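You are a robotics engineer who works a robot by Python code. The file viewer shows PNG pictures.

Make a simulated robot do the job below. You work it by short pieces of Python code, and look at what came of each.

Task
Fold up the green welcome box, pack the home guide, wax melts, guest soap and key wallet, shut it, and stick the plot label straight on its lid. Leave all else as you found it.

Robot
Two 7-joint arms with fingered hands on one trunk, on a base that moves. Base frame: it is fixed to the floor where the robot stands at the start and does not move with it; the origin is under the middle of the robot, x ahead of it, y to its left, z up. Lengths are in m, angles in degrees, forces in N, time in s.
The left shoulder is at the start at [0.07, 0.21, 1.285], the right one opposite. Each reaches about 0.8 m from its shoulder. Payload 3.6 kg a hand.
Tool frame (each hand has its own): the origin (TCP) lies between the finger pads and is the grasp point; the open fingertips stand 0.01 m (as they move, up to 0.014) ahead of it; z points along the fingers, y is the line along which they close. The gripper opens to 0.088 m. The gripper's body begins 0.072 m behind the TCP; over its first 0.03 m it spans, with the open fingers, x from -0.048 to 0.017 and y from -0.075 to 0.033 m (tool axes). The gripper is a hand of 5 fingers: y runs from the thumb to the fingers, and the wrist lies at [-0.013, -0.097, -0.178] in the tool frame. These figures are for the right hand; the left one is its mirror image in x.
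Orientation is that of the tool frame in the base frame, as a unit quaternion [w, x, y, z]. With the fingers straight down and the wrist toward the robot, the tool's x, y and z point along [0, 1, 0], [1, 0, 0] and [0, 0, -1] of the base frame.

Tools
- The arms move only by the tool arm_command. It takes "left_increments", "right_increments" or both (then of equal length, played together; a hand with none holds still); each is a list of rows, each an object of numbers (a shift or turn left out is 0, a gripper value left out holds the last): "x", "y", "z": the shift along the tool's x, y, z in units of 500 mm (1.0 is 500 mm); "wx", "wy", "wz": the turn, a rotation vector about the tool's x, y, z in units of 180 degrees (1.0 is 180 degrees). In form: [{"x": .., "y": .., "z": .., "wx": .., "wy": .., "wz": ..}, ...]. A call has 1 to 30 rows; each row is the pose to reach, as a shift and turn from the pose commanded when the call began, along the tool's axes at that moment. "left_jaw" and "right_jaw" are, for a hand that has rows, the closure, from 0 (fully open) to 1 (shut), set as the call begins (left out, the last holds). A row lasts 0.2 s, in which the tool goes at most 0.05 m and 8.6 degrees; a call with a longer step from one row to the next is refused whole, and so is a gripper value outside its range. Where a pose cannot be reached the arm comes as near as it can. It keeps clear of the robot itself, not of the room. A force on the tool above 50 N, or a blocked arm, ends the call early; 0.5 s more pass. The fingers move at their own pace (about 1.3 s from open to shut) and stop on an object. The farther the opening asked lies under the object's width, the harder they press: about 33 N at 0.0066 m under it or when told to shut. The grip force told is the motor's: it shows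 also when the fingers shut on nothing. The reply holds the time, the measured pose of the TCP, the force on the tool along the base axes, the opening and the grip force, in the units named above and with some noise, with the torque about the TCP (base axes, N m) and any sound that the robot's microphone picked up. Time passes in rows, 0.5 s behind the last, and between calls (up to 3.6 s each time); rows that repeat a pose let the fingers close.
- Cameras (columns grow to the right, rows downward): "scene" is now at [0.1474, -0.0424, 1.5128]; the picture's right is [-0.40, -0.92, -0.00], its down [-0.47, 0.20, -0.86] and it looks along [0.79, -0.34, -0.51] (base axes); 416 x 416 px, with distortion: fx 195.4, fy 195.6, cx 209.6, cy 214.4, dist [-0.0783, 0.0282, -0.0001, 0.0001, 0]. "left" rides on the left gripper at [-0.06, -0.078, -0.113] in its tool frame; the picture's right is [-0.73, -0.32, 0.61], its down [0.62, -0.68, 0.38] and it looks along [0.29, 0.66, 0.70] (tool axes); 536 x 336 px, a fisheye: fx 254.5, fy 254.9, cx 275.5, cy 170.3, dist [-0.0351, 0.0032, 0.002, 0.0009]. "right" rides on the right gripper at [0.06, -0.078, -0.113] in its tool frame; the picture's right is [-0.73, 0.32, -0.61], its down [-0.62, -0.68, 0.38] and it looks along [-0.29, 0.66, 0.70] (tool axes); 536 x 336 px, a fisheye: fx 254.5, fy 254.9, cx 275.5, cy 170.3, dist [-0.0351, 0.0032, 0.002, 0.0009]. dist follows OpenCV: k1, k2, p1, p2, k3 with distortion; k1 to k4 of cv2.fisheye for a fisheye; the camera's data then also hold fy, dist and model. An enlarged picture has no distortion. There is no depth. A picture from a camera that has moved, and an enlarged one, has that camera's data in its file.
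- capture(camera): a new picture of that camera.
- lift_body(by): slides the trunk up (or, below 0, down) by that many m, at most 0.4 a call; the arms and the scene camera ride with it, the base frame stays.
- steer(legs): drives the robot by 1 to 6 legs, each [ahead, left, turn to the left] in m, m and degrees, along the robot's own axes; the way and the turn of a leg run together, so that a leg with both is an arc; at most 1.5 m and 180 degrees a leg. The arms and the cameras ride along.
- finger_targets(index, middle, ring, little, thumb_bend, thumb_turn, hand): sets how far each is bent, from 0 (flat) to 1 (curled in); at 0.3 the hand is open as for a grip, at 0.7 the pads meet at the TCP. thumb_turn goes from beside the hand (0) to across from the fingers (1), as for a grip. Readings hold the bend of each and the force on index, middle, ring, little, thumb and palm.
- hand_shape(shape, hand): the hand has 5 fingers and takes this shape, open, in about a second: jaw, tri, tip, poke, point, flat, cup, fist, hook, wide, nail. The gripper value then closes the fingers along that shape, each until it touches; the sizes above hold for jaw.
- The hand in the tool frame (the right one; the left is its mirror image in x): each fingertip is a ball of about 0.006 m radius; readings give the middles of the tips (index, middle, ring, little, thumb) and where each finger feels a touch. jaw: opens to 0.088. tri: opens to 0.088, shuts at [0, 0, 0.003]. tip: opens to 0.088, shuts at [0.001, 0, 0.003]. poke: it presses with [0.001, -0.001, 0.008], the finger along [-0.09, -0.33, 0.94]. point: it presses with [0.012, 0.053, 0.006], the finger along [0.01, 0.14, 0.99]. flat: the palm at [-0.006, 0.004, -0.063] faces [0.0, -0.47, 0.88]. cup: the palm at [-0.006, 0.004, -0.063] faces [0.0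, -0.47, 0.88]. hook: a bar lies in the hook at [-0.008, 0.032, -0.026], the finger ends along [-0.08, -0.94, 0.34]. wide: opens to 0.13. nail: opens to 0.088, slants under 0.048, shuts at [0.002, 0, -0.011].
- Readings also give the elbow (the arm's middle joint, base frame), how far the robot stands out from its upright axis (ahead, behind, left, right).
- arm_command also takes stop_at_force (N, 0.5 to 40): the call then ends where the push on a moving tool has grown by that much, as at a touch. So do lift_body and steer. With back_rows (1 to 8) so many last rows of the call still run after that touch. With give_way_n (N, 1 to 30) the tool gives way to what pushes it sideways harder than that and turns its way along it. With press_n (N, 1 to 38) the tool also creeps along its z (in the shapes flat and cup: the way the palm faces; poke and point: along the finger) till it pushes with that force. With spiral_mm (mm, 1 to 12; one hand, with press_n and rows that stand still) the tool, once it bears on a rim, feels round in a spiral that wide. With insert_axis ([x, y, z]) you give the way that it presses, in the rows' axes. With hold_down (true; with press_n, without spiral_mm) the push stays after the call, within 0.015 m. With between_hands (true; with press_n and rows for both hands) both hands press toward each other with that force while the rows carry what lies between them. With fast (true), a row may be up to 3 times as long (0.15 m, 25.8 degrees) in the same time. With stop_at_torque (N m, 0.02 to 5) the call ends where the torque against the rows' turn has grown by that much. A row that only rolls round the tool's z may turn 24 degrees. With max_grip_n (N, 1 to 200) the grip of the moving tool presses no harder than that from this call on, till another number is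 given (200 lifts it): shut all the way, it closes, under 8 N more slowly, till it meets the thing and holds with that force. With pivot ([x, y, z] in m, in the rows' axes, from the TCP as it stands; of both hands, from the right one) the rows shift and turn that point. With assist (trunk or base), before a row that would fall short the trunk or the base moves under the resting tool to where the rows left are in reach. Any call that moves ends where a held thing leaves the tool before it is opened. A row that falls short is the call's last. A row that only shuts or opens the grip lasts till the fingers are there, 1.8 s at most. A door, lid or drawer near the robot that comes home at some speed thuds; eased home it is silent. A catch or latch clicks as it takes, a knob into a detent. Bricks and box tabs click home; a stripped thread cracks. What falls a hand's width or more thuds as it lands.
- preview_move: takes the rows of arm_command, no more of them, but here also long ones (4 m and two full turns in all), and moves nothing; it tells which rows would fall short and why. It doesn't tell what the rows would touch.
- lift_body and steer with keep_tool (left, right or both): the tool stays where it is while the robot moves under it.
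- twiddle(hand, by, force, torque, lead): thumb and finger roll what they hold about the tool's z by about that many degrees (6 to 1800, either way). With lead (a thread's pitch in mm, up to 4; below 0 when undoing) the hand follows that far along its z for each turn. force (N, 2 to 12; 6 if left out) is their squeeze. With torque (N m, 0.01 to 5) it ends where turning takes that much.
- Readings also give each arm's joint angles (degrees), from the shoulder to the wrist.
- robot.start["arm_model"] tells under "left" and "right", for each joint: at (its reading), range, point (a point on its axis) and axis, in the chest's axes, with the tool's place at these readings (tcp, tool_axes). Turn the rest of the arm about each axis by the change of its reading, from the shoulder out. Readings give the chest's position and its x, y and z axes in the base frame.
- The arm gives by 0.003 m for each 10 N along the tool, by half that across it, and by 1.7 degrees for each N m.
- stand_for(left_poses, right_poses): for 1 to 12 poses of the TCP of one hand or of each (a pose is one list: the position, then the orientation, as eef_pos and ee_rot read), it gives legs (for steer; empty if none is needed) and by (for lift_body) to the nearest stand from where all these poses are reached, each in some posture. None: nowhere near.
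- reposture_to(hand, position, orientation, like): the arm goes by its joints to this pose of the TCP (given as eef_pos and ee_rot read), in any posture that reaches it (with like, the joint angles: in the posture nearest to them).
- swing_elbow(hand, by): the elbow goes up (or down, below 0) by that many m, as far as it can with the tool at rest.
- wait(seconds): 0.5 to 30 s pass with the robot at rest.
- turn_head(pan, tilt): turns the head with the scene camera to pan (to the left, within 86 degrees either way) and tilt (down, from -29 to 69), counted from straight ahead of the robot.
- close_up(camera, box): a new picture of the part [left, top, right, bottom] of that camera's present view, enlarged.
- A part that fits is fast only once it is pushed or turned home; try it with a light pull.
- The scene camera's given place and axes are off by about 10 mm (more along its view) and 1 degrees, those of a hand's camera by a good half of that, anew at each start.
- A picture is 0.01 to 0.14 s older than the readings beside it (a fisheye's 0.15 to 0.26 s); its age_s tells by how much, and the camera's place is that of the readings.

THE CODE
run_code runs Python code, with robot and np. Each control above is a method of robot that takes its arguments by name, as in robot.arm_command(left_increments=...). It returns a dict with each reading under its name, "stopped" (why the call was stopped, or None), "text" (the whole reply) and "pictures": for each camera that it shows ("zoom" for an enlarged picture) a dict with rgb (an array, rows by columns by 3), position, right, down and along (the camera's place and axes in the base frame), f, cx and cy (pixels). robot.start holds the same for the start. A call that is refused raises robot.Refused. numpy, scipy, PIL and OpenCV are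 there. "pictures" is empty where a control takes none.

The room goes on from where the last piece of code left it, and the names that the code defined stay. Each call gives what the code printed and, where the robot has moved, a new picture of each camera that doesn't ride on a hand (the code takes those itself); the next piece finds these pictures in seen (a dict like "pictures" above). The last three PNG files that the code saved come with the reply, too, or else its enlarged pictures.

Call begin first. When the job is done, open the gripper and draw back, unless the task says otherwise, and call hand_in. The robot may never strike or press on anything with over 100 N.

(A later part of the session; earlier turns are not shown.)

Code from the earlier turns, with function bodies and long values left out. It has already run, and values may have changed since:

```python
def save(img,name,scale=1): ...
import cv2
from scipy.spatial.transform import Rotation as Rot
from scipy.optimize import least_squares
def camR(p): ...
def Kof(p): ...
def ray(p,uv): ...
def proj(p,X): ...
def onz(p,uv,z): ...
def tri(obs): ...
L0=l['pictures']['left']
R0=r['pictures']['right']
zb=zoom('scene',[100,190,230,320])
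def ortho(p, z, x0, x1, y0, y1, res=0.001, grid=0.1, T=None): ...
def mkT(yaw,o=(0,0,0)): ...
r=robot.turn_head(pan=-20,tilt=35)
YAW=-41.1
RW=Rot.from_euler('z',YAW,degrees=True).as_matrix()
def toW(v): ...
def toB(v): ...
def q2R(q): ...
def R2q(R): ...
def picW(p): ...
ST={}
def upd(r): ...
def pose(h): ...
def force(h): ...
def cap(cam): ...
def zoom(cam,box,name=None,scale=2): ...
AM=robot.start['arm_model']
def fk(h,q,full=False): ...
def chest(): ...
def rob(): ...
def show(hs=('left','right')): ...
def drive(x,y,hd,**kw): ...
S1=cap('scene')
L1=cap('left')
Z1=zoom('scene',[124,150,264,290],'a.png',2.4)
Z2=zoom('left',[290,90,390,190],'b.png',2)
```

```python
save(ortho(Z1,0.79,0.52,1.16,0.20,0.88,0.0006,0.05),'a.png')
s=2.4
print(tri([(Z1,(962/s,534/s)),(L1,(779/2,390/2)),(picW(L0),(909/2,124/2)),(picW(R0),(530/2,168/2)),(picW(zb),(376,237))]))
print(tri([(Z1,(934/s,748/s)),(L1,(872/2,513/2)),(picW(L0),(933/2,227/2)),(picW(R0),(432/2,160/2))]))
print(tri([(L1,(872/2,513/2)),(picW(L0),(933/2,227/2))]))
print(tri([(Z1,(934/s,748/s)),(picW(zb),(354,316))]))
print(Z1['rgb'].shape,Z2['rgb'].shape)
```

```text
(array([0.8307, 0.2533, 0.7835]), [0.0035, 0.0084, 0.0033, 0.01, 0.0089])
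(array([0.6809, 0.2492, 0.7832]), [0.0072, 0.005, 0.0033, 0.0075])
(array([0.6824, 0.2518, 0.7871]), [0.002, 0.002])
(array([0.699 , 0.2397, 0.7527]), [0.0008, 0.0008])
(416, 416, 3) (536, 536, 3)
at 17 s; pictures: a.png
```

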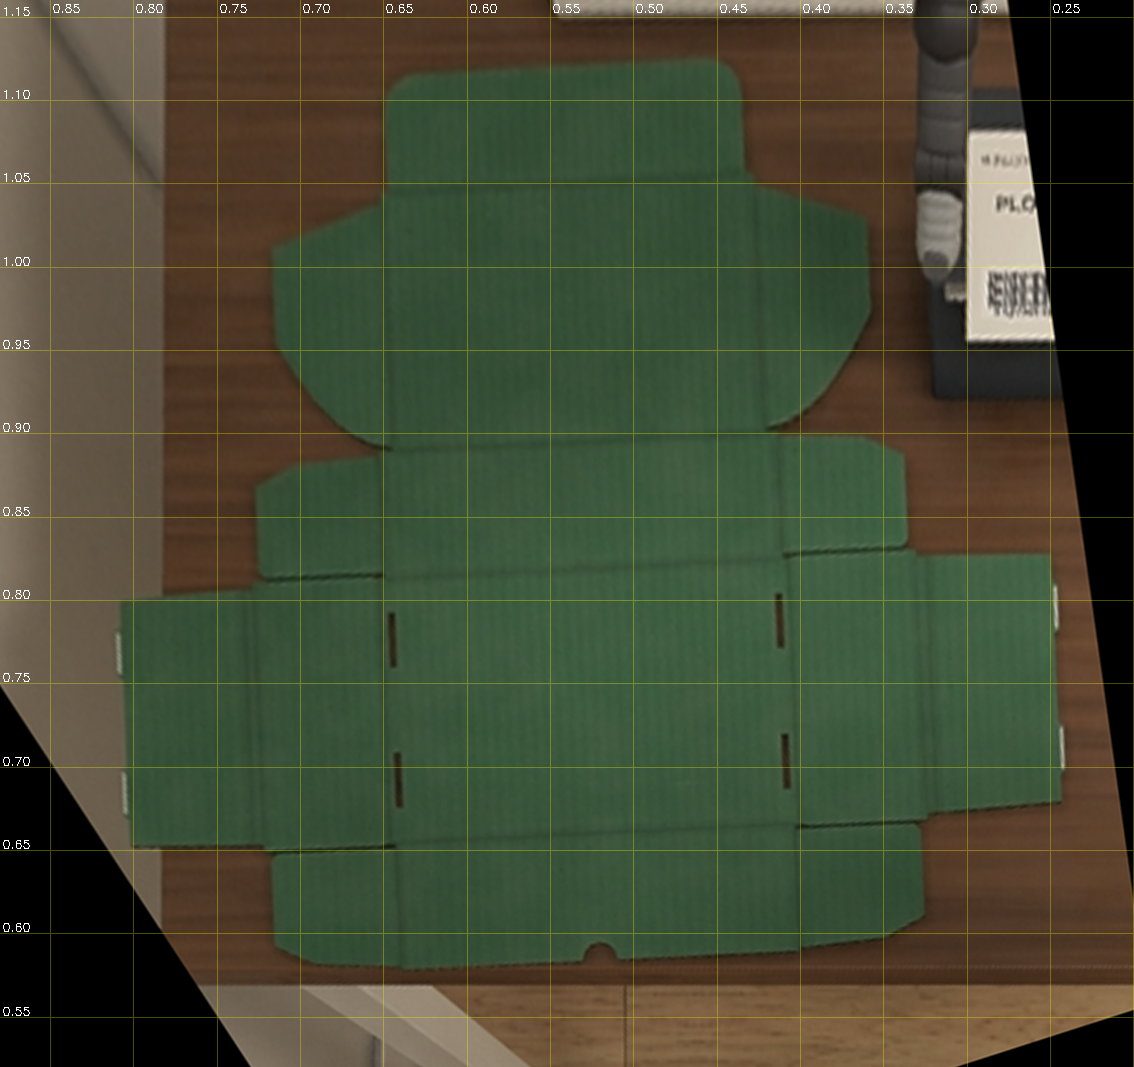

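```python
def nrm(v): v=np.array(v,float); return v/np.linalg.norm(v)
def RZY(z,y):
    z=nrm(z); y=np.array(y,float); y=nrm(y-z*(y@z)); return np.c_[np.cross(y,z),y,z]
def rot(ax,deg): return Rot.from_rotvec(nrm(ax)*np.radians(deg)).as_matrix()
X_,Y_,Z_=np.eye(3)
DOWN=RZY([0,0,-1],[1,0,0])
def ori(yaw=0,pitch=0,roll=0):
    # fingers down, wrist toward -x; pitch>0 swings the fingers forward/up; roll about heading axis; then yaw
    return rot(Z_,yaw)@rot(X_,roll)@rot(Y_,-pitch)@DOWN
def ik(h,p,R,q0,ch=None,iters=60,pull=None):
    c,C=ch or chest(); pc=C.T@(np.array(p)-c); Rc=C.T@R
    lim=np.array(AM[h]['range']); lo=lim[:,0]+1; hi=lim[:,1]-1; q=np.clip(np.array(q0,float),lo,hi)
    for it in range(iters):
        P,Rt,pts,axs=fk(h,q,True)
        e=np.r_[pc-P,0.25*Rot.from_matrix(Rc@Rt.T).as_rotvec()]
        if np.linalg.norm(e)<4e-4: break
        J=np.vstack([np.cross(axs,P-pts).T,0.25*axs.T]); act=np.ones(7,bool)
        for _ in range(3):
            Ja=J*act; dq=Ja.T@np.linalg.solve(Ja@Ja.T+4e-4*np.eye(6),e); dq=np.degrees(dq)
            bad=((q<=lo+1e-6)&(dq<0))|((q>=hi-1e-6)&(dq>0))
            if not bad.any(): break
            act&=~bad
        m=np.abs(dq).max()
        if m>25: dq*=25/m
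        q=np.clip(q+dq,lo,hi)
    return q,float(np.linalg.norm(e))
def margin(h,q):
    lim=np.array(AM[h]['range']); return float(np.minimum(q-lim[:,0],lim[:,1]-q).min())
def iks(h,p,R,ch=None,n=14,seed=0):
    rng=np.random.default_rng(seed); lim=np.array(AM[h]['range']); out=[]; c,C=ch or chest()
    sg=1 if h=='right' else -1
    for i in range(n):
        q0=ST[h+'_joint angles'] if i==0 else np.r_[rng.uniform(-20,90),rng.uniform(5,80),sg*rng.uniform(-20,90),rng.uniform(40,130),rng.uniform(-140,140),rng.uniform(-70,70),rng.uniform(-150,150)]
        q,e=ik(h,p,R,q0,ch)
        if e<1e-3: out.append((margin(h,q),q.round(0),(c+C@fk(h,q,True)[2][3]).round(2)))
    return sorted(out,key=lambda t:-t[0])
def interp(p0,R0,p1,R1,step=0.03,ang=7.5,nmin=1):
    rv=Rot.from_matrix(R1@R0.T).as_rotvec()
    n=max(nmin,int(np.ceil(np.linalg.norm(p1-p0)/step-1e-6)),int(np.ceil(np.degrees(np.linalg.norm(rv))/ang-1e-6)))
    return [(p0+(p1-p0)*i/n,Rot.from_rotvec(rv*i/n).as_matrix()@R0) for i in range(1,n+1)]
def torows(p0,R0,poses):
    rows=[]
    for p,R in poses:
        d=R0.T@(p-p0)/0.5; w=Rot.from_matrix(R0.T@R).as_rotvec()/np.pi
        rows.append(dict(zip(('x','y','z','wx','wy','wz'),[float(v) for v in np.r_[d,w]])))
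    return rows
def densify(p0,R0,way,step,ang):
    out=[];p,R=p0,R0
    for p1,R1 in way:
        p1=p if p1 is None else np.array(p1,float); R1=R if R1 is None else R1
        out+=interp(p,R,p1,R1,step,ang); p,R=p1,R1
    return out
STD=('clock','left_','right_','trunk travel','robot x','stands out','chest','head pan')
def extra(r): return [l for l in r['text'].split('\n') if not l.startswith(STD)]
def run(ways,step=0.03,ang=7.5,jaw=None,hold=0,quiet=False,base=None,**kw):
    # ways: {hand:[(p,R),...]} absolute poses in table axes
    B={h:(base[h] if base and h in base else pose(h)) for h in ways}
    P={h:densify(*B[h],w,step,ang) for h,w in ways.items()}
    n=max(len(v) for v in P.values())+hold
    for h in P: P[h]=P[h]+[P[h][-1]]*(n-len(P[h]))
    for i in range(0,n,30):
        a={h+'_increments':torows(*B[h],P[h][i:i+30]) for h in P}
        for h,v in (jaw or {}).items(): a[h+'_jaw']=float(v)
        r=upd(robot.arm_command(**a,**kw))
        ex=extra(r)
        if ex: print('  >',ex)
        if r['stopped']: break
        B={h:P[h][min(i+29,n-1)] for h in P}
    if not quiet:
        for h in P:
            p,R=pose(h); print(h,'at',p,'err',((p-P[h][-1][0])*1000).round(1),'ang %.1f'%np.degrees(Rot.from_matrix(R@P[h][-1][1].T).magnitude()),'F',force(h).round(1),'gap',ST[h+'_finger_gap'],'q',np.round(ST[h+'_joint angles']).astype(int).tolist(),'ff',ST[h+'_finger forces'],'STOP' if r['stopped'] else '')
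    return r
def go(h,p=None,R=None,jaw=None,**kw): return run({h:[(p,R)]},jaw=None if jaw is None else {h:jaw},**kw)
def rel(h,d,R=None,**kw): return go(h,pose(h)[0]+np.array(d,float),R,**kw)
def prev(h,way):
    p0,R0=pose(h); P=densify(p0,R0,way,0.1,25)[:30]
    r=robot.preview_move(**{h+'_increments':torows(p0,R0,P)}); print(r['text']); return r
def repost(h,p,R,like=None):
    kw={} if like is None else {'like':[float(v) for v in like]}
    r=upd(robot.reposture_to(hand=h,position=[float(v) for v in toB(p)],orientation=R2q(RW@R),**kw)); print(extra(r)); show((h,)); return r
def shape(h,s): r=upd(robot.hand_shape(shape=s,hand=h)); ex=extra(r); ex and print(ex); return r
def fing(h,**kw): r=upd(robot.finger_targets(hand=h,**kw)); ex=extra(r); ex and print(ex); return r
def tips(h):
    p,R=pose(h); return p+np.array(ST[h+'_fingertips'])@R.T
def zat(cam,X,size,name=None,scale=2,p=None):
    p=p or cap(cam); u,v=proj(p,X); H,Wd=p['rgb'].shape[:2]
    u=np.clip(u,size/2,Wd-size/2); v=np.clip(v,size/2,H-size/2)
    return zoom(cam,[u-size/2,v-size/2,u+size/2,v+size/2],name,scale)
Rv=ori(90,30)
for s in iks('right',[0.62,0.22,1.08],Rv)[:4]: print(s)
prev('right',[([0.62,0.18,1.08],Rv)])
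for s in iks('left',[0.62,0.62,1.05],ori(0,20))[:4]: print(s)
prev('left',[([0.62,0.62,1.05],ori(0,20))])
```

```text
(36.90545120629287, array([ 73.,  55., -87., 107., -40.,  39., 107.]), array([ 0.43, -0.16,  1.23]))
(18.974980394616132, array([ 38.,  43., -39., 107., 108., -62., -53.]), array([ 0.41, -0.12,  1.11]))
(15.841235783720421, array([ 35.,  41., -35., 107., -74.,  65., 128.]), array([ 0.4 , -0.11,  1.1 ]))
(12.400130887964394, array([ 33.,  38., -31., 107., 103., -69., -51.]), array([ 0.4 , -0.1 ,  1.09]))
every row is in reach
right fingertips at the last pose, as now bent (base frame): [[0.61, -0.234, 1.103], [0.622, -0.242, 1.103], [0.631, -0.253, 1.105], [0.635, -0.269, 1.118], [0.557, -0.303, 1.055]]
(8.83692076880169, array([  86.,   95., -110.,  135.,   14.,  -42.,   78.]), array([0.25, 0.8 , 1.28]))
(8.819795141963027, array([-39.,  76.,  21., 135.,  22., -46.,  62.]), array([0.23, 0.79, 1.22]))
(8.816248642987802, array([ 48.,  94., -73., 135.,  12., -41.,  83.]), array([0.25, 0.8 , 1.29]))
(8.809497666306555, array([ -26.,   61.,   16.,  135., -151.,   53., -138.]), array([0.21, 0.77, 1.15]))
every row is in reach
left fingertips at the last pose, as now bent (base frame): [[0.904, 0.027, 1.064], [0.914, 0.037, 1.064], [0.923, 0.048, 1.066], [0.926, 0.063, 1.081], [0.837, 0.092, 1.031]]
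at 17 s; pictures: scene
```

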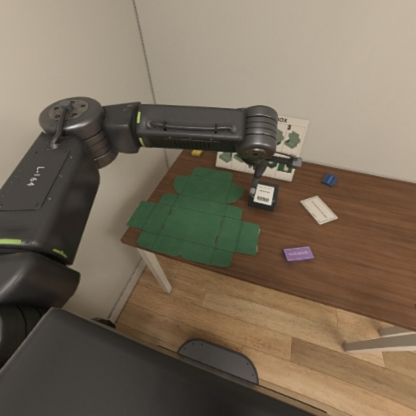

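```python
go('left',[0.66,0.62,1.08],ori(0,15),step=0.04)
Pv=np.array([0.58,0.30,1.16]); xv=nrm(S1['position']-Pv); zv=nrm(np.cross(xv,X_)); 
Rv=RZY(zv,np.cross(zv,xv)); print(Rv)
r=prev('right',[(Pv,Rv)])
go('right',Pv,Rv,step=0.04)
upd(robot.turn_head(pan=-10,tilt=52))
def toolortho(p,h,x=0.0,res=0.0005):
    P,R=pose(h); T=np.eye(4); T[:3,:3]=np.c_[R[:,1],R[:,2],R[:,0]]; T[:3,3]=P
    return ortho(p,x,-0.13,0.11,-0.22,0.03,res,0.02,T)
ims=[]
for s in ['jaw','point','poke','flat','nail','hook']:
    shape('right',s); P,R=pose('right')
    z=zat('scene',P+R@[0,-0.02,-0.08],170); ims.append(toolortho(z,'right')); print(s,ST['right_bend'],ST['right_fingertips'])
save(np.vstack([np.hstack(ims[:3]),np.hstack(ims[3:])]),'a.png')
```

```text
> ["left joints allow a turn about the tool's z of: [30.0, -40.0]"]
left at [0.6563 0.6191 1.0803] err [-3.7 -0.9  0.3] ang 0.5 F [ 0.6  0.1 -0.1] gap 0.0875 q [98, 89, -110, 129, 37, -46, 63] ff [0.0, 0.0, 0.0, 0.0, 0.0, 0.1] 
[[-0.6503  0.7597  0.    ]
 [ 0.0186  0.0159  0.9997]
 [ 0.7595  0.6501 -0.0245]]
right hand would fall short: row 1, 2, 3 (row 1: joint 4 at its end (1 is at the shoulder); short by 0.059 m and 12.0 degrees; another posture of the arm reaches the last pose; with assist the robot looks for a place from which the rows are in reach)
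right fingertips at the last pose, as now bent (base frame): [[0.661, -0.173, 1.197], [0.669, -0.179, 1.187], [0.674, -0.188, 1.176], [0.668, -0.204, 1.166], [0.605, -0.128, 1.129]]
  > ['right hand out of reach, approached as far as the arm can: row 2 (row 2: joint 4 at its end (1 is at the shoulder); short by 0.035 m and 7.0 degrees)', "right joints allow a turn about the tool's z of: [0.0, -100.0]"]
right at [ 0.493  -0.0705  1.0441] err [ -87.  -370.5 -115.9] ang 88.1 F [0.2 0.4 0.1] gap 0.0876 q [-40, 41, 46, 144, 62, -75, 13] ff [0.1, 0.0, 0.1, 0.0, 0.0, 0.0] 
jaw [0.3, 0.3, 0.3, 0.3, 0.3, 0.97] [[0.0051, 0.0497, 0.0018], [-0.0094, 0.0498, 0.0027], [-0.0229, 0.0498, 0.0001], [-0.0357, 0.048, -0.0159], [0.0004, -0.0499, 0.0006]]
point [0.26, 0.97, 0.97, 0.96, 0.95, 0.57] [[0.0109, 0.0527, 0.0016], [-0.0085, -0.0073, -0.044], [-0.021, -0.0083, -0.0498], [-0.031, -0.0079, -0.0504], [0.0158, 0.0279, -0.0224]]
poke [0.67, 0.89, 0.91, 0.92, 1.0, 0.94] [[0.001, 0.0058, 0.0046], [-0.0075, -0.0035, -0.0341], [-0.0204, -0.006, -0.0415], [-0.0319, -0.0066, -0.0468], [0.0094, 0.0025, -0.0327]]
flat [0.02, 0.03, 0.09, 0.15, 0.35, 0.19] [[0.0094, 0.078, -0.0171], [-0.0102, 0.0863, -0.0131], [-0.0281, 0.0739, -0.0126], [-0.047, 0.056, -0.0228], [0.0363, 0.045, -0.0391]]
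nail [0.32, 0.9, 0.91, 0.92, 0.34, 0.93] [[-0.001, 0.0474, 0.003], [-0.0065, -0.0024, -0.0353], [-0.0219, -0.0051, -0.0425], [-0.0302, -0.0077, -0.047], [0.006, -0.0445, 0.0032]]
hook [0.56, 0.5, 0.55, 0.65, 0.75, 0.17] [[0.0069, 0.0296, -0.0123], [-0.0091, 0.0328, -0.0067], [-0.0234, 0.0294, -0.0122], [-0.0392, 0.0196, -0.0236], [0.0414, 0.0408, -0.0349]]
at 30 s; pictures: scene, a.png
```

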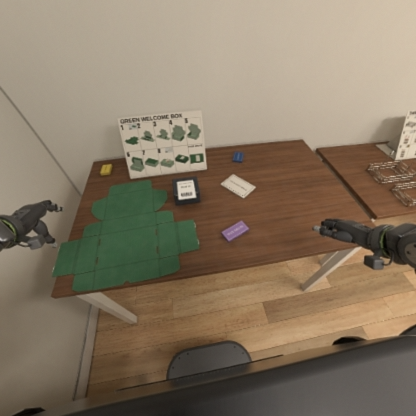

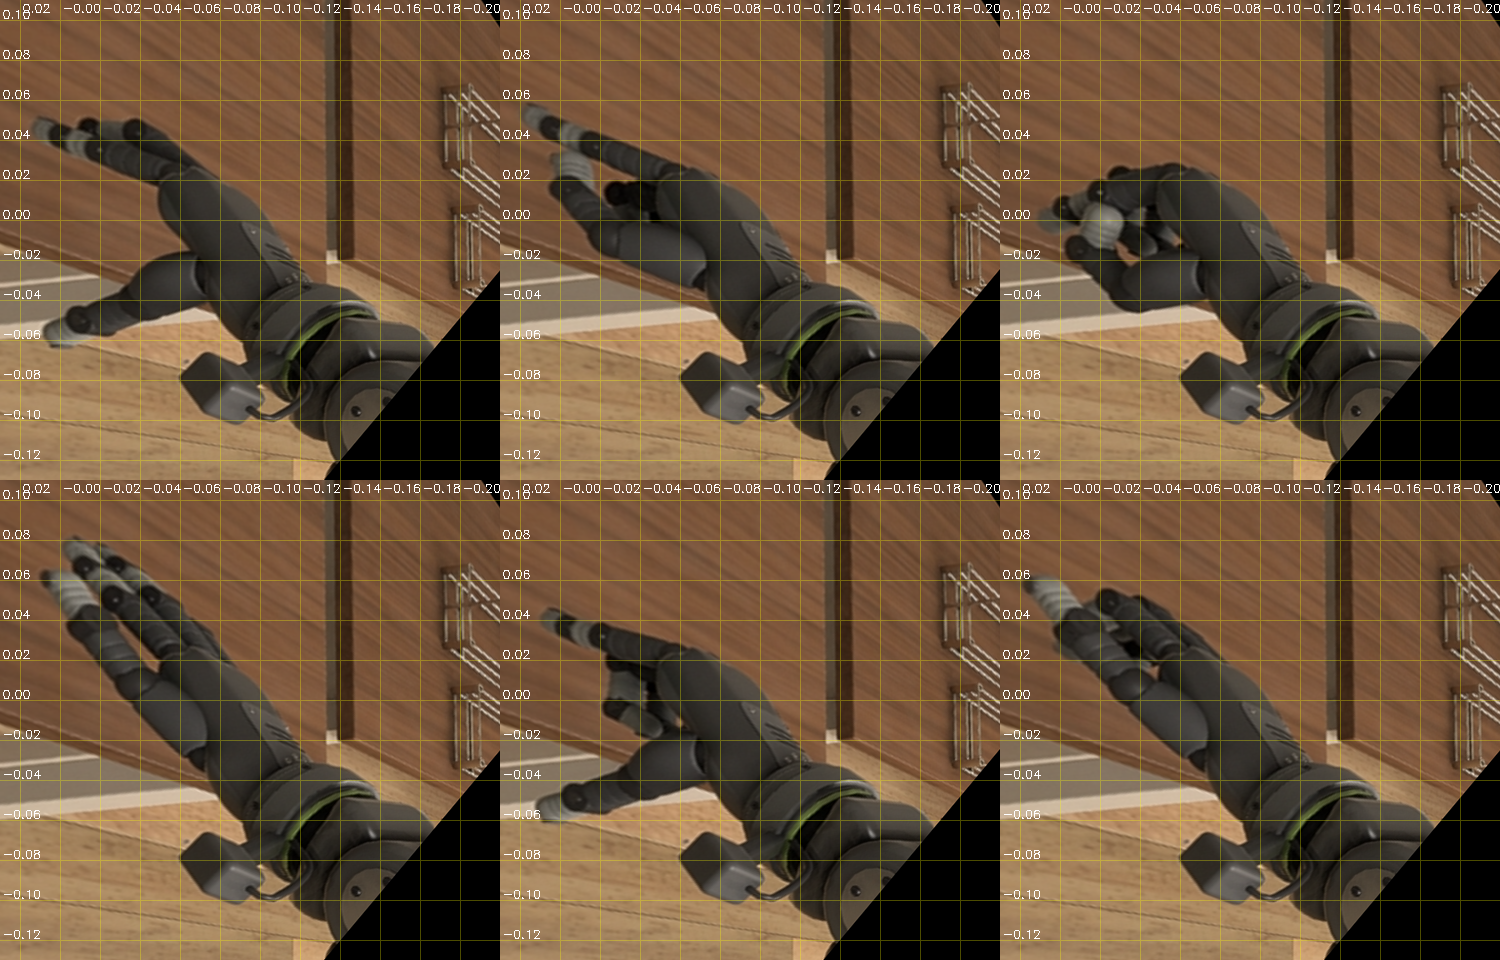

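```python
_run=run
class Short(Exception): pass
def run(ways,check=True,**kw):
    if check:
        for h,w in ways.items():
            p0,R0=pose(h); P=densify(p0,R0,w,0.05,15)
            if len(P)>30: P=[P[int(i)] for i in np.linspace(0,len(P)-1,30).round()]
            t=robot.preview_move(**{h+'_increments':torows(p0,R0,P)})['text']
            if 'every row is in reach' not in t: raise Short(t.split('\n')[0])
    return _run(ways,**kw)
shape('right','poke')
for s in iks('right',[0.66,0.12,1.0],ori(20,10))[:5]: print(s)
try: go('right',[0.60,-0.07,1.03],ori(0,10))
except Short as e: print(e)
try: go('right',[0.66,0.12,1.0],ori(20,10))
except Short as e: print(e)
show()
```

```text
(12.004027366144527, array([ 19.,  43., -30., 125.,  29., -69.,  28.]), array([ 0.34, -0.13,  1.07]))
(6.806326603820324, array([  13.,   34.,  -20.,  125., -153.,   74., -163.]), array([ 0.33, -0.09,  1.04]))
(5.912085098374092, array([  12.,   32.,  -19.,  125., -153.,   75., -164.]), array([ 0.33, -0.08,  1.03]))
(5.6948290767132335, array([  12.,   31.,  -18.,  125., -153.,   75., -165.]), array([ 0.33, -0.08,  1.03]))
(1.0, array([  9.,  21., -11., 125.,  24., -80.,   5.]), array([ 0.32, -0.03,  1.  ]))
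  > ["right joints allow a turn about the tool's z of: [20.0, -100.0]"]
right at [ 0.5999 -0.0726  1.0328] err [-0.1 -2.6  2.8] ang 0.4 F [ 0.1 -0.3  0.3] gap 0.0001 q [-23, 56, 20, 133, 41, -64, 28] ff [0.0, 0.0, 0.0, 0.1, 0.0, 0.0] 
  > ["right joints allow a turn about the tool's z of: [20.0, -220.0]"]
right at [0.6598 0.1258 0.9975] err [-0.2  5.8 -2.5] ang 0.3 F [0.4 0.5 0.3] gap 0.0001 q [15, 39, -27, 126, 27, -71, 25] ff [0.0, 0.1, 0.1, 0.0, 0.1, 0.0] 
left p [0.6558 0.6193 1.0802] z [ 0.26 -0.   -0.97] y [ 0.97 -0.    0.26] F [0.7 0.1 0. ] gap 0.0875 q [98.1, 88.8, -110.5, 129.5, 36.5, -46.5, 63.6] ff [0.0, 0.0, 0.0, 0.0, 0.1, 0.0]
right p [0.6598 0.1258 0.9975] z [ 0.16  0.06 -0.98] y [0.93 0.33 0.18] F [0.4 0.5 0.3] gap 0.0001 q [15.4, 39.1, -26.6, 125.9, 27.1, -70.9, 24.7] ff [0.0, 0.1, 0.1, 0.0, 0.1, 0.0]
t 34.9 rob [ 0.1768  0.2839 -0.4   ] chest z 1.2863 stopped None
at 35 s; pictures: scene
```

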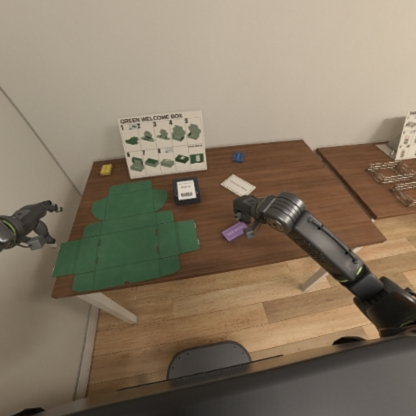

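```python
upd(robot.wait(seconds=0.5)); print(pose('right')[0])
upd(robot.wait(seconds=1)); print(pose('right')[0])
def extra(r): return [l for l in r['text'].split('\n') if not l.startswith(STD) and 'joints allow a turn' not in l]
drive(0.25,0.31,12)
upd(robot.lift_body(by=-0.04))
upd(robot.turn_head(pan=5,tilt=55))
show()
go('right',[0.65,0.19,0.86],ori(30,15),hold=2)
go('right',[0.65,0.19,0.815],None,hold=1)
r=go('right',[0.65,0.19,0.77],None,step=0.003,stop_at_force=2)
print(r['text']); print(tips('right'))
```

```text
[0.6602 0.1258 0.9976]
[0.6602 0.1257 0.9975]
drive [ 0.2493  0.3078 12.9   ] None
left p [0.6426 0.7455 1.0408] z [ 0.25  0.05 -0.97] y [0.94 0.21 0.26] F [-0.8  0.2  0.1] gap 0.0875 q [95.4, 88.8, -108.0, 129.4, 36.2, -46.4, 63.7] ff [0.0, 0.0, 0.0, 0.1, 0.0, 0.1]
right p [0.7552 0.2638 0.9576] z [ 0.15  0.09 -0.98] y [0.83 0.53 0.17] F [0.5 0.  0.1] gap 0.0001 q [15.2, 39.1, -26.6, 125.8, 27.0, -70.8, 24.6] ff [0.0, 0.1, 0.0, 0.0, 0.1, 0.0]
t 41.2 rob [ 0.2493  0.3078 12.8   ] chest z 1.2471 stopped None
right at [0.6481 0.1869 0.86  ] err [-1.9 -3.1  0. ] ang 0.3 F [-0.3 -0.3  0.6] gap 0.0001 q [-28, 47, -14, 132, 5, -40, 33] ff [0.0, 0.1, 0.0, 0.1, 0.1, 0.0] 
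right at [0.6507 0.1931 0.8169] err [0.7 3.1 1.9] ang 0.3 F [-0.   0.8 -0.5] gap 0.0001 q [-26, 42, -18, 124, 2, -34, 31] ff [0.0, 0.1, 0.0, 0.1, 0.0, 0.0] 
  > ["stopped in row 12 (right hand): the force on the tool changed by as much as was asked; the commanded pose now lies on the row's line, as far along as the tool got"]
right at [0.6506 0.1931 0.7874] err [ 0.6  3.1 17.4] ang 0.0 F [-0.1  0.   0.7] gap 0.0001 q [-25, 40, -19, 118, 0, -30, 30] ff [0.3, 0.0, 0.0, 0.0, 0.1, 0.0] STOP
clock: 46.6
left_eef_pos: [0.9744, 0.14, 1.0419]
left_ee_rot: [0.112, 0.851, 0.508, 0.065]
left_ft_force: [0.6, 0.1, -0.3]
left_wrist_torque: [-0.04, 0.01, -0.01]
left_finger_gap: 0.0875
left_grip_force: 0.0
left_shape: jaw
left_bend: [0.3, 0.3, 0.3, 0.3, 0.3, 0.97]
left_finger forces: [0.0, 0.0, 0.0, 0.0, 0.0, 0.1]
left_fingertips: [[-0.0048, 0.0489, 0.0021], [0.0089, 0.0501, 0.003], [0.0222, 0.0499, 0.0], [0.036, 0.0479, -0.0162], [0.0, -0.0506, 0.0009]]
left_joint angles: [95.4, 88.7, -108.0, 129.2, 36.2, -46.3, 63.7]
left_elbow: [0.7293, 0.4746, 1.2399]
right_eef_pos: [0.6172, -0.2822, 0.7874]
right_ee_rot: [0.103, 0.765, 0.63, 0.085]
right_ft_force: [-0.1, 0.1, 0.7]
right_wrist_torque: [0.03, 0.03, 0.02]
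right_finger_gap: 0.0001
right_grip_force: 0.2
right_shape: poke
right_bend: [0.71, 0.93, 0.95, 0.96, 1.0, 1.0]
right_finger forces: [0.3, 0.0, 0.0, 0.0, 0.1, 0.0]
right_fingertips: [[0.0018, 0.0001, 0.0028], [-0.0081, -0.0031, -0.0403], [-0.0207, -0.0049, -0.0463], [-0.0319, -0.0067, -0.0518], [0.005, -0.0019, -0.0337]]
right_touch: [[0.0045, 0.0025, 0.0089], -, -, -, -]
right_joint angles: [-25.3, 39.5, -18.9, 118.3, 0.5, -29.8, 30.1]
right_elbow: [0.1938, -0.2747, 1.0166]
right joints allow a turn about the tool's z of: [50.0, -40.0]
trunk travel left (down, up): [-0.783, 0.157]
robot x, y, heading: [0.3902, 0.0681, -28.3]
stands out: [0.54, 0.267, 0.583, 0.474]
chest position: [0.3927, 0.0704, 1.2465]
chest axes: [[0.8801, -0.4749, -0.0014], [0.4749, 0.8801, -0.0006], [0.0015, -0.0002, 1.0]]
head pan, tilt: [5.0, 55.0]
stopped in row 12 (right hand): the force on the tool changed by as much as was asked; the commanded pose now lies on the row's line, as far along as the tool got
[[0.6504 0.1951 0.7847]
 [0.6428 0.1792 0.8254]
 [0.6463 0.1666 0.8307]
 [0.6491 0.1554 0.8356]
 [0.6388 0.192  0.8194]]
at 47 s; pictures: scene
```

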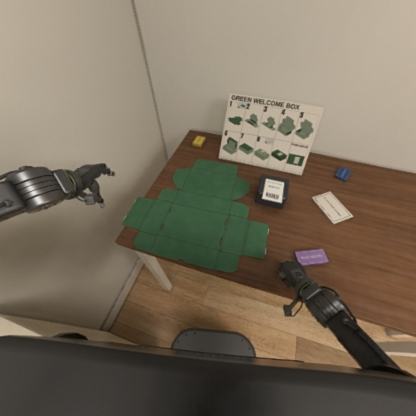

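```python
ZT=0.779
CMD={}
def _run(ways,step=0.03,ang=7.5,jaw=None,hold=0,quiet=False,**kw):
    B={}
    for h in ways:
        m=pose(h); c=CMD.get(h)
        B[h]=c if c is not None and np.linalg.norm(c[0]-m[0])<0.007+0.0005*np.linalg.norm(force(h)) and Rot.from_matrix(c[1]@m[1].T).magnitude()<0.08 else m
    P={h:densify(*B[h],w,step,ang) for h,w in ways.items()}
    n=max(len(v) for v in P.values())+hold
    for h in P: P[h]=P[h]+[P[h][-1]]*(n-len(P[h]))
    for i in range(0,n,30):
        a={h+'_increments':torows(*B[h],P[h][i:i+30]) for h in P}
        for h,v in (jaw or {}).items(): a[h+'_jaw']=float(v)
        r=upd(robot.arm_command(**a,**kw))
        ex=extra(r)
        if ex: print('  >',[e[:230] for e in ex])
        if r['stopped'] or any('out of reach' in e for e in ex): r['stopped']=r['stopped'] or 'short'; break
        B={h:P[h][min(i+29,n-1)] for h in P}
    for h in P:
        if r['stopped'] or 'press_n' in kw or 'give_way_n' in kw: CMD.pop(h,None)
        elif step<=0.012 and np.linalg.norm(force(h))<1.6: CMD.pop(h,None)
        else: CMD[h]=P[h][-1]
    if not quiet:
        for h in P:
            p,R=pose(h); print(h,'at',p,'err',((p-P[h][-1][0])*1000).round(1),'ang %.1f'%np.degrees(Rot.from_matrix(R@P[h][-1][1].T).magnitude()),'F',force(h).round(1),'gap',ST[h+'_finger_gap'],'q',np.round(ST[h+'_joint angles']).astype(int).tolist(),'ff',ST[h+'_finger forces'],'STOP' if r['stopped'] else '')
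    return r
def cmd(h):
    m=pose(h); c=CMD.get(h)
    return c if c is not None and np.linalg.norm(c[0]-m[0])<0.007+0.0005*np.linalg.norm(force(h)) else m
def rel(h,d,R=None,**kw): return go(h,cmd(h)[0]+np.array(d,float),R,**kw)
CAL=[]
def grab(cam):
    upd(robot.wait(seconds=0.5)); p=cap(cam); p['cam']=cam; CAL.append(p); return p
go('right',[0.65,0.15,0.90])
shape('left','fist'); shape('right','fist')
grab('scene')
for p_,R_ in [([0.66,0.10,0.93],ori(0,0)),([0.72,0.28,0.95],ori(40,0)),([0.75,0.40,0.92],ori(80,5)),([0.70,0.30,1.02],ori(30,5,-15)),([0.62,0.05,1.0],ori(20,10))]:
    try: go('right',p_,R_,quiet=True); grab('right')
    except Short as e: print(p_,e)
for p_,R_ in [([0.70,0.66,0.95],ori(0,0)),([0.76,0.60,0.92],ori(-40,0)),([0.78,0.50,0.95],ori(-80,5)),([0.74,0.55,1.03],ori(-30,5,15)),([0.66,0.74,1.02],ori(-10,10))]:
    try: go('left',p_,R_,quiet=True); grab('left')
    except Short as e: print(p_,e)
for pan,tilt in [(30,45),(-15,40),(10,62)]:
    upd(robot.turn_head(pan=pan,tilt=tilt)); grab('scene')
print(len(CAL))
ims=[ortho(p,ZT+0.001,0.55,1.2,-0.1,0.85,0.003,0) for p in CAL]
while len(ims)%4: ims.append(ims[0]*0)
save(np.vstack([np.hstack(ims[i:i+4]) for i in range(0,len(ims),4)]),'a.png')
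```

```text
right at [0.6502 0.1487 0.896 ] err [ 0.2 -1.3 -4. ] ang 0.2 F [-0.9  0.6  0.4] gap 0.0001 q [-38, 56, -1, 137, 12, -37, 36] ff [0.0, 0.1, 0.1, 0.0, 0.0, 0.0] 
[0.62, 0.05, 1.0] right hand would fall short: row 2, 3, 4, 5, 6 (row 2: joint 4 at its end (1 is at the shoulder); short by 0.039 m and 3.0 degrees; the last pose is in reach with the trunk moved by 0.1 m; with assist the robot looks for a place from which the rows are in reach)
13
at 80 s; pictures: scene, a.png
```

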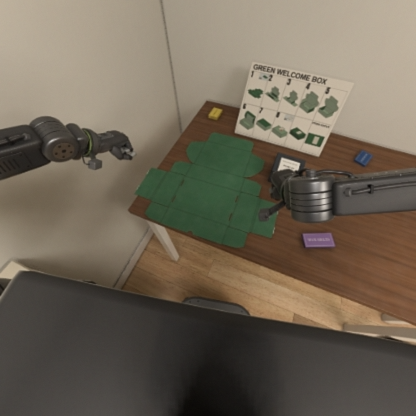

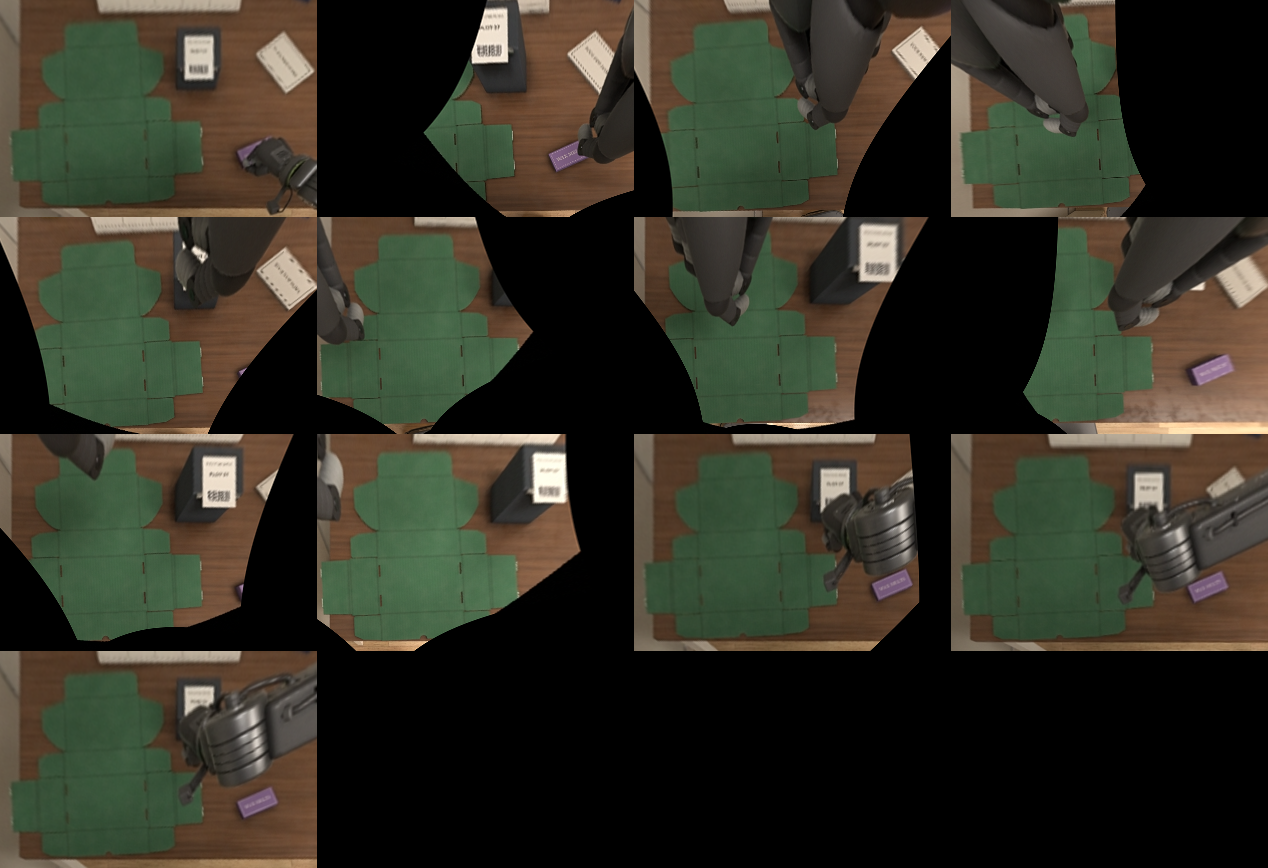

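```python
ZB=ZT+0.002
def o2w(u,v): return np.array([1.16-v*0.0006,0.88-u*0.0006,0.79])
F0=[(392,640),(398,780),(780,620),(786,760),(600,950),(121,601),(131,846),(1050,554),(1061,802),(272,248),(256,488),(866,218),(905,455),(923,915),(275,945),(387,200),(752,180),(385,452),(775,430),(260,580),(910,548),(272,850),(922,822),(382,576),(785,554),(395,846),(797,827)]
F0=np.array([onz(Z1,proj(Z1,o2w(*f)),ZB) for f in F0])
def feat(im): 
    im=im.astype(np.float32); g=np.log(im+8); 
    return np.dstack([cv2.GaussianBlur(g[...,1]-g[...,0],(0,0),1.2),cv2.GaussianBlur(g[...,1],(0,0),1.2)])
def patch(p,X,r,res=0.0007): return feat(ortho(p,ZB,X[0]-r,X[0]+r,X[1]-r,X[1]+r,res,0))
OBS=[]
views=[dict(Z1,cam='scene'),dict(L1,cam='left'),dict(picW(L0),cam='left'),dict(picW(zb),cam='scene')]+CAL
for vi,p in enumerate(views):
    n=0
    for fi,X in enumerate(F0):
        u=proj(p,X); H,Wd=p['rgb'].shape[:2]
        if not(15<u[0]<Wd-15 and 15<u[1]<H-15): continue
        t=patch(Z1,X,0.021); s=patch(p,X,0.042)
        m=cv2.matchTemplate(s,t,cv2.TM_CCOEFF_NORMED); _,mx,_,(j,i)=cv2.minMaxLoc(m)
        if mx<0.85 or i in(0,m.shape[0]-1) or j in (0,m.shape[1]-1): continue
        di=0.5*(m[i-1,j]-m[i+1,j])/(m[i-1,j]-2*m[i,j]+m[i+1,j]); dj=0.5*(m[i,j-1]-m[i,j+1])/(m[i,j-1]-2*m[i,j]+m[i,j+1])
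        Xm=X+np.array([0.021-(i+di)*0.0007,0.021-(j+dj)*0.0007,0])
        OBS.append((vi,fi,ray(p,proj(p,Xm))@camR(p).T)); n+=1
    print(vi,p['cam'],n,end='; ')
cams=['scene','left','right']
def resid(x,pri=True):
    off=x[:18].reshape(3,6); P=np.c_[x[18:].reshape(-1,2),np.full(len(F0),ZB)]; out=[]
    VV=[]
    for p in views:
        o=off[cams.index(p['cam'])]; C=camR(p).T
        VV.append((p['position']+C@o[:3],C@Rot.from_rotvec(o[3:]).as_matrix()))
    for vi,fi,dc in OBS:
        c,C=VV[vi]; d=C@dc; out.append((c+d*(ZB-c[2])/d[2]-P[fi])[:2])
    out=np.array(out)
    if not pri: return out
    return np.r_[out.ravel()/0.001,(off/np.array([[.01]*3+[.017]*3,[.006]*3+[.01]*3,[.006]*3+[.01]*3])).ravel()]
x0=np.r_[np.zeros(18),F0[:,:2].ravel()]
sol=least_squares(resid,x0,loss='soft_l1',x_scale=0.01)
print('\n',np.abs(resid(x0,False)).mean(),np.abs(resid(sol.x,False)).mean()); print(sol.x[:18].reshape(3,6))
e=resid(sol.x,False); vi=np.array([o[0] for o in OBS])
for v in np.unique(vi): print(v,views[v]['cam'],(np.median(e[vi==v],0)*1000).round(1),end=' | ')
```

```text
0 scene 25; 1 left 11; 2 left 17; 3 scene 21; 4 scene 17; 5 right 2; 6 right 15; 7 right 12; 8 right 18; 9 left 16; 10 left 12; 11 left 6; 12 left 14; 13 left 19; 14 scene 18; 15 scene 17; 16 scene 17; 
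 0.005755883234779558 0.0006015563638091596
[[ 0.0008 -0.0004 -0.0022  0.0075 -0.0088  0.0032]
 [ 0.0028  0.0039  0.0098  0.007   0.0046 -0.0118]
 [ 0.0019 -0.0032  0.0172  0.0004  0.0087  0.0162]]
0 scene [-0.4 -0.6] | 1 left [-0.4  0.6] | 2 left [0.4 0.2] | 3 scene [-0.1 -0.2] | 4 scene [0.2 0.4] | 5 right [-1.2  0.9] | 6 right [ 0.5 -0.1] | 7 right [-0.5 -0.9] | 8 right [0.5 0.5] | 9 left [-1.5 -0.2] | 10 left [ 0.9 -0.1] | 11 left [-1.9  0.7] | 12 left [-0.1 -1.6] | 13 left [0.4 0.7] | 14 scene [0.1 0.2] | 15 scene [ 0.6 -0.1] | 16 scene [0.1 0.4] |
at 80 s; pictures: none, as the robot has not moved
```

```python
OFF={c:sol.x[:18].reshape(3,6)[i] for i,c in enumerate(cams)}
def corr(p,cam):
    p=dict(p); o=OFF[cam]; C=camR(p).T; p['position']=p['position']+C@o[:3]; C2=C@Rot.from_rotvec(o[3:]).as_matrix()
    p['right'],p['down'],p['along']=C2.T; p['cam']=cam; return p
def cap(cam): return corr(picW(robot.capture(camera=cam)['pictures'][cam]),cam)
def zoom(cam,box,name=None,scale=2):
    r=robot.close_up(camera=cam,box=[int(b) for b in box]); p=corr(picW(r['pictures']['zoom']),cam)
    if name: save(p['rgb'],name,scale)
    return p
def draw(p,pts=(),lines=(),scale=2,col=(255,0,0),im=None):
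    if im is None: im=cv2.resize(p['rgb'],None,fx=scale,fy=scale,interpolation=cv2.INTER_CUBIC)
    f=lambda u:tuple(int(round(a)) for a in np.clip((u+0.5)*scale-0.5,-5000,5000))
    for X in pts: cv2.circle(im,f(proj(p,X)),3,col,-1)
    for L in lines:
        L=np.array(L,float)
        for a,b in zip(L[:-1],L[1:]):
            Q=a+(b-a)*np.linspace(0,1,8)[:,None]
            if (((Q-p['position'])@p['along'])<0.01).any(): continue
            U=proj(p,Q)
            for u,v in zip(U[:-1],U[1:]): cv2.line(im,f(u),f(v),col,1,cv2.LINE_AA)
    return im
shape('left','jaw'); shape('right','jaw')
a=cap('left'); b=cap('right')
save(np.vstack([draw(a,tips('left')),draw(b,tips('right'))]),'a.png')
FP=np.c_[sol.x[18:].reshape(-1,2),np.full(len(F0),ZB)]
c0=FP[:4].mean(0); d=(FP[0]+FP[1]-FP[2]-FP[3]); yaw0=np.degrees(np.arctan2(-d[0],d[1])); print(c0,yaw0)
Tb=mkT(yaw0,[c0[0],c0[1],0])
Z1c=corr(Z1,'scene')
save(ortho(Z1c,ZB,-0.18,0.42,-0.30,0.30,0.0005,0.05,Tb),'b.png')
```

```text
[0.7519 0.54   0.781 ] 2.7788010870448123
at 82 s; pictures: scene, a.png, b.png
```

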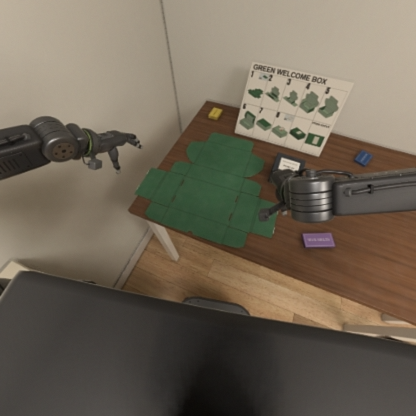

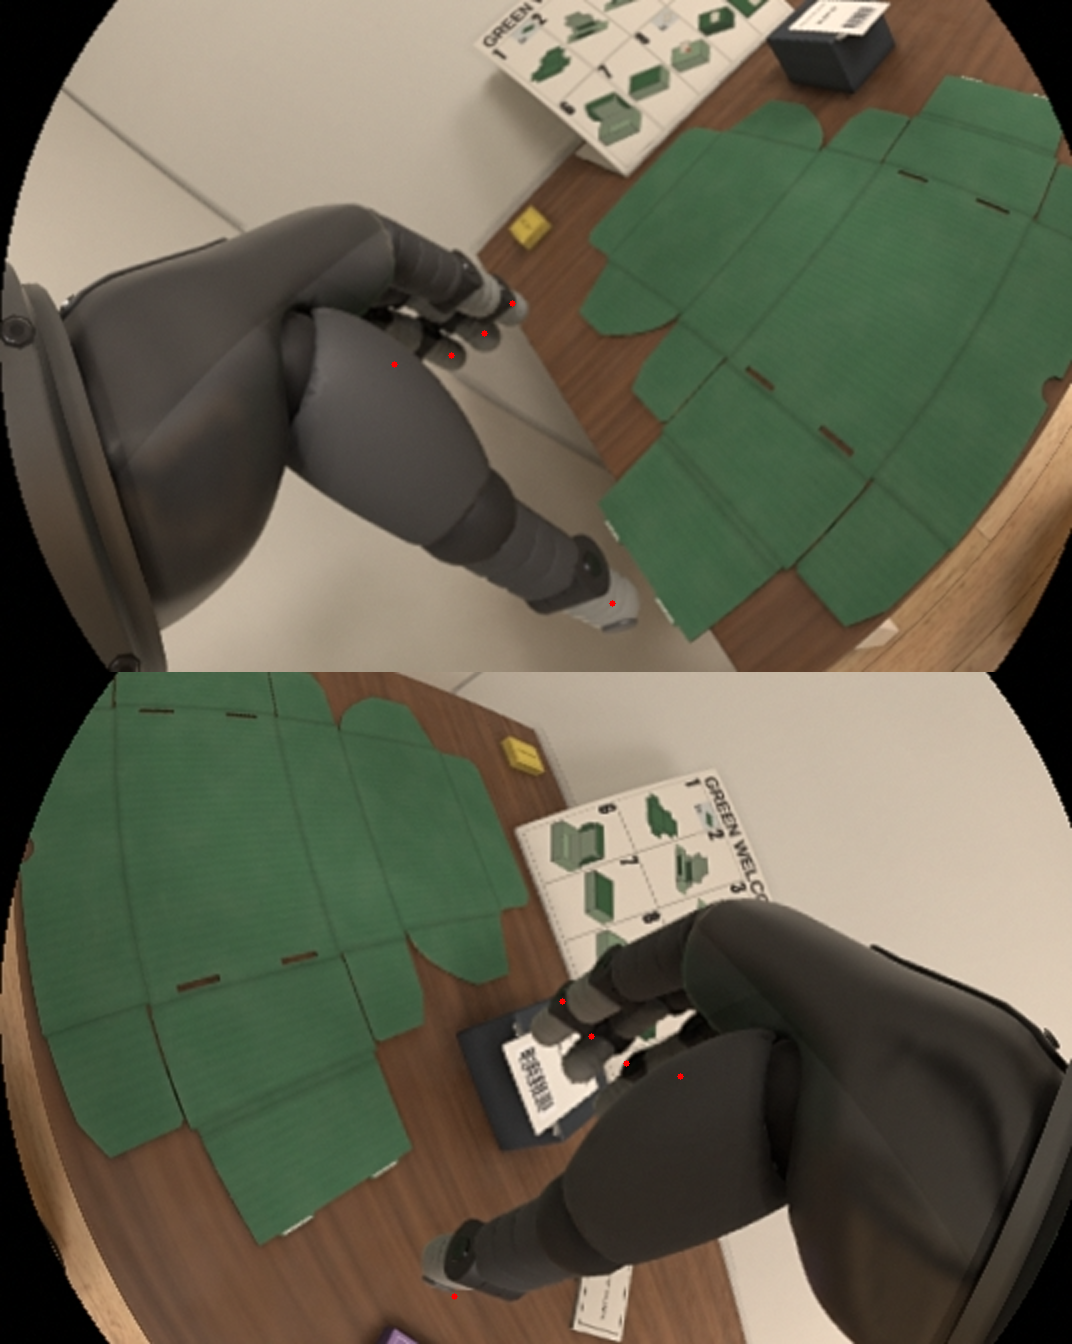

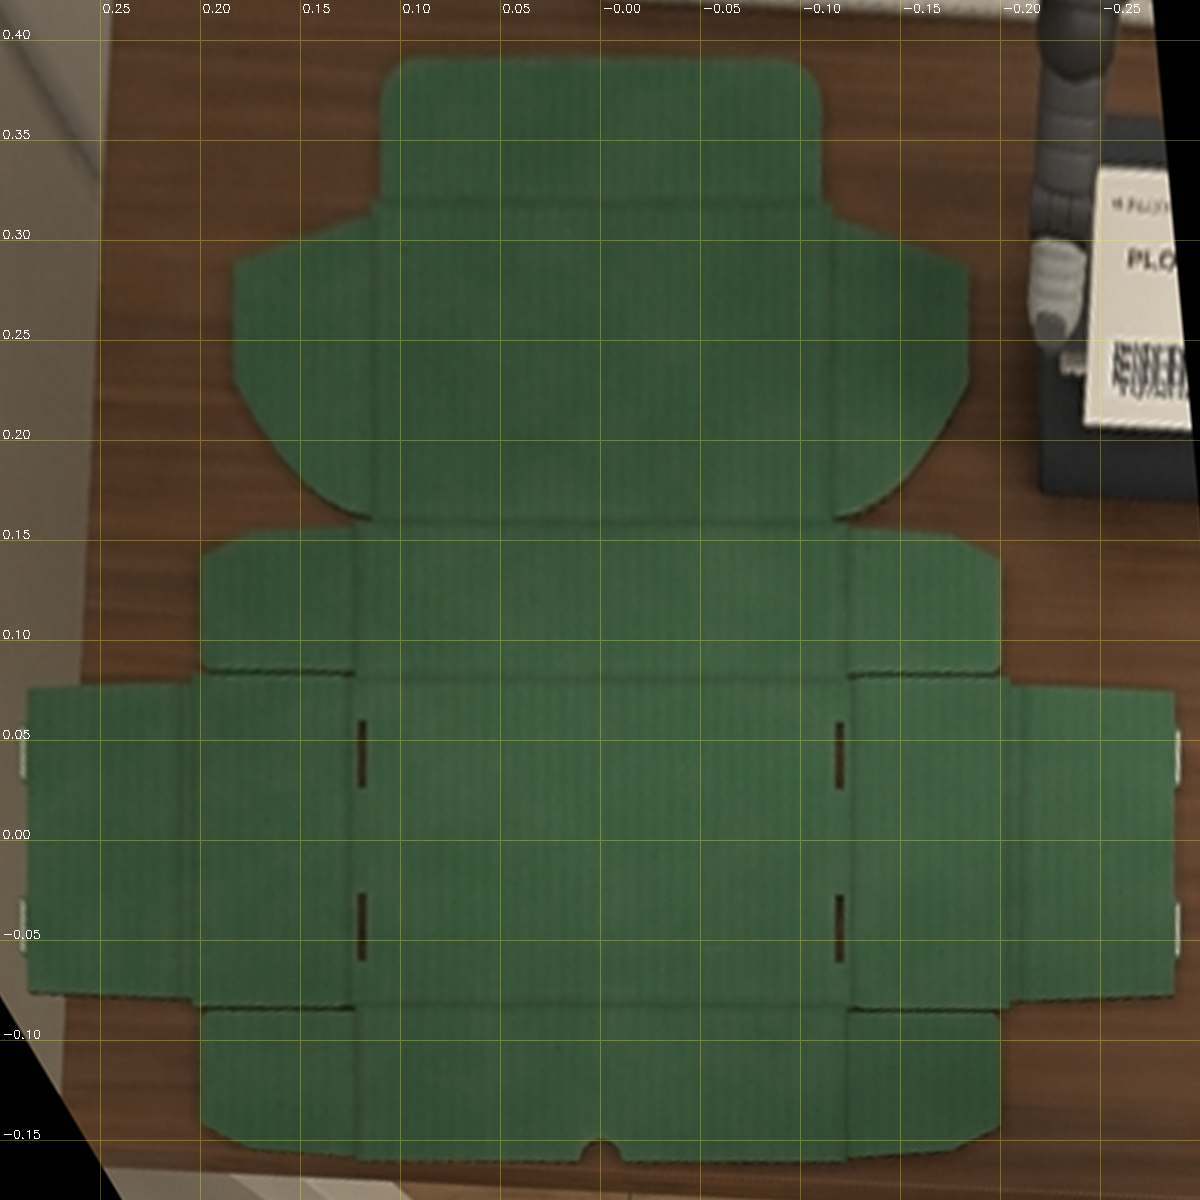

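```python
BOX=dict(x=c0[0]-0.0005,y=c0[1],yaw=yaw0)
ANG=dict(F=0,B=0,L=0,R=0,Ls=0,Rs=0,Li=0,Ri=0,FL=0,FR=0,BL=0,BR=0,lid=0,tuck=0,DL=0,DR=0)
def mir(P): return [(x,-y) for x,y in P]
earB=[(0.085,0.1235),(0.085,0.2),(0.142,0.2),(0.154,0.177),(0.158,0.1235)]
earF=[(-x,y) for x,y in earB]
side=[(-0.082,0.126),(-0.082,0.204),(0.082,0.204),(0.082,0.126)]
spine=[(-0.079,0.204),(-0.079,0.211),(0.079,0.211),(0.079,0.204)]
inner=[(-0.079,0.211),(-0.076,0.287),(0.076,0.287),(0.079,0.211)]
dust=[(0.161,0.1145),(0.168,0.135),(0.18,0.15),(0.203,0.169),(0.23,0.184),(0.289,0.184),(0.312,0.1145)]
PAN={'base':(None,None,None,[(-0.081,-0.126),(-0.081,0.126),(0.081,0.126),(0.081,-0.126)]),
'F':('base',(-0.081,0),(0,1),[(-0.081,-0.1235),(-0.16,-0.1235),(-0.16,0.1235),(-0.081,0.1235)]),
'B':('base',(0.081,0),(0,-1),[(0.081,-0.1235),(0.159,-0.1235),(0.159,0.1235),(0.081,0.1235)]),
'L':('base',(0,0.126),(1,0),side),'R':('base',(0,-0.126),(-1,0),mir(side)),
'Ls':('L',(0,0.204),(1,0),spine),'Rs':('R',(0,-0.204),(-1,0),mir(spine)),
'Li':('Ls',(0,0.211),(1,0),inner),'Ri':('Rs',(0,-0.211),(-1,0),mir(inner)),
'FL':('F',(0,0.1235),(1,0),earF),'FR':('F',(0,-0.1235),(-1,0),mir(earF)),
'BL':('B',(0,0.1235),(1,0),earB),'BR':('B',(0,-0.1235),(-1,0),mir(earB)),
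'lid':('B',(0.159,0),(0,-1),[(0.159,-0.1145),(0.319,-0.1145),(0.319,0.1145),(0.159,0.1145)]),
'tuck':('lid',(0.319,0),(0,-1),[(0.319,-0.11),(0.376,-0.11),(0.387,-0.105),(0.391,-0.095),(0.391,0.095),(0.387,0.105),(0.376,0.11),(0.319,0.11)]),
'DL':('lid',(0,0.1145),(1,0),dust),'DR':('lid',(0,-0.1145),(-1,0),mir(dust))}
def boxT(b=None): b=b or BOX; return mkT(b['yaw'],[b['x'],b['y'],ZT+0.001+b.get('dz',0)])
def panT(n,A=None,b=None):
    A={**ANG,**(A or {})}
    if n=='base': return boxT(b)
    par,o,ax,_=PAN[n]; T=np.eye(4); R=rot([ax[0],ax[1],0],A[n]); o=np.array([o[0],o[1],0.]); T[:3,:3]=R; T[:3,3]=o-R@o
    return panT(par,A,b)@T
def ppt(n,x,y,z=0,A=None,b=None): return (panT(n,A,b)@[x,y,z,1])[:3]
def bp(x,y,z=0): return ppt('base',x,y,z)
def outline(A=None,b=None,names=None):
    out=[]
    for n in names or PAN:
        T=panT(n,A,b); P=PAN[n][3]; out.append([(T@[x,y,0,1])[:3] for x,y in P+P[:1]])
    if not names:
        for sx in(1,-1):
            for sy in(1,-1): out.append([ppt('base',sx*0.026,sy*0.1195,0,A,b),ppt('base',sx*0.06,sy*0.1195,0,A,b)])
    return out
b=cap('right'); 
save(draw(b,tips('right'),outline()),'a.png')
a=cap('left')
save(np.vstack([ortho(a,ZT,0.55,0.65,0.45,0.85,0.0005,0.01),ortho(Z1c,ZT,0.55,0.65,0.45,0.85,0.0005,0.01)]),'b.png')
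for yw in (-30,-50,-70):
    print(yw,iks('left',bp(0.04,0.0,0.009),ori(yw,0))[:2],iks('left',bp(-0.01,0.0,0.009),ori(yw,0))[:1])
```

```text
-30 [(45.51241902971974, array([ 46.,  26., -70.,  64.,  62., -35., -10.]), array([0.45, 0.69, 1.07])), (38.52324250618468, array([ 39.,  23., -54.,  64.,  55., -42., -17.]), array([0.44, 0.67, 1.05]))] [(41.199340594158684, array([ 37.,  33., -63.,  80.,  50., -40.,  -3.]), array([0.41, 0.71, 1.05]))]
-50 [(47.394543247273475, array([ 60.,  24., -94.,  53., 110., -32., -54.]), array([0.49, 0.69, 1.11])), (46.588222044522325, array([  63.,   24., -100.,   53.,  117.,  -30.,  -56.]), array([0.5 , 0.69, 1.12]))] [(50.508104035150794, array([ 55.,  34., -89.,  71.,  91., -30., -37.]), array([0.45, 0.73, 1.11]))]
-70 [(30.356951435798415, array([ 61.,  15., -93.,  33., 126., -51., -88.]), array([0.52, 0.64, 1.11])), (30.028335382018795, array([ 60.,  15., -91.,  33., 124., -51., -87.]), array([0.52, 0.64, 1.11]))] [(41.4767197068681, array([ 62.,  29., -99.,  60., 121., -40., -76.]), array([0.48, 0.71, 1.12]))]
at 82 s; pictures: a.png, b.png
```

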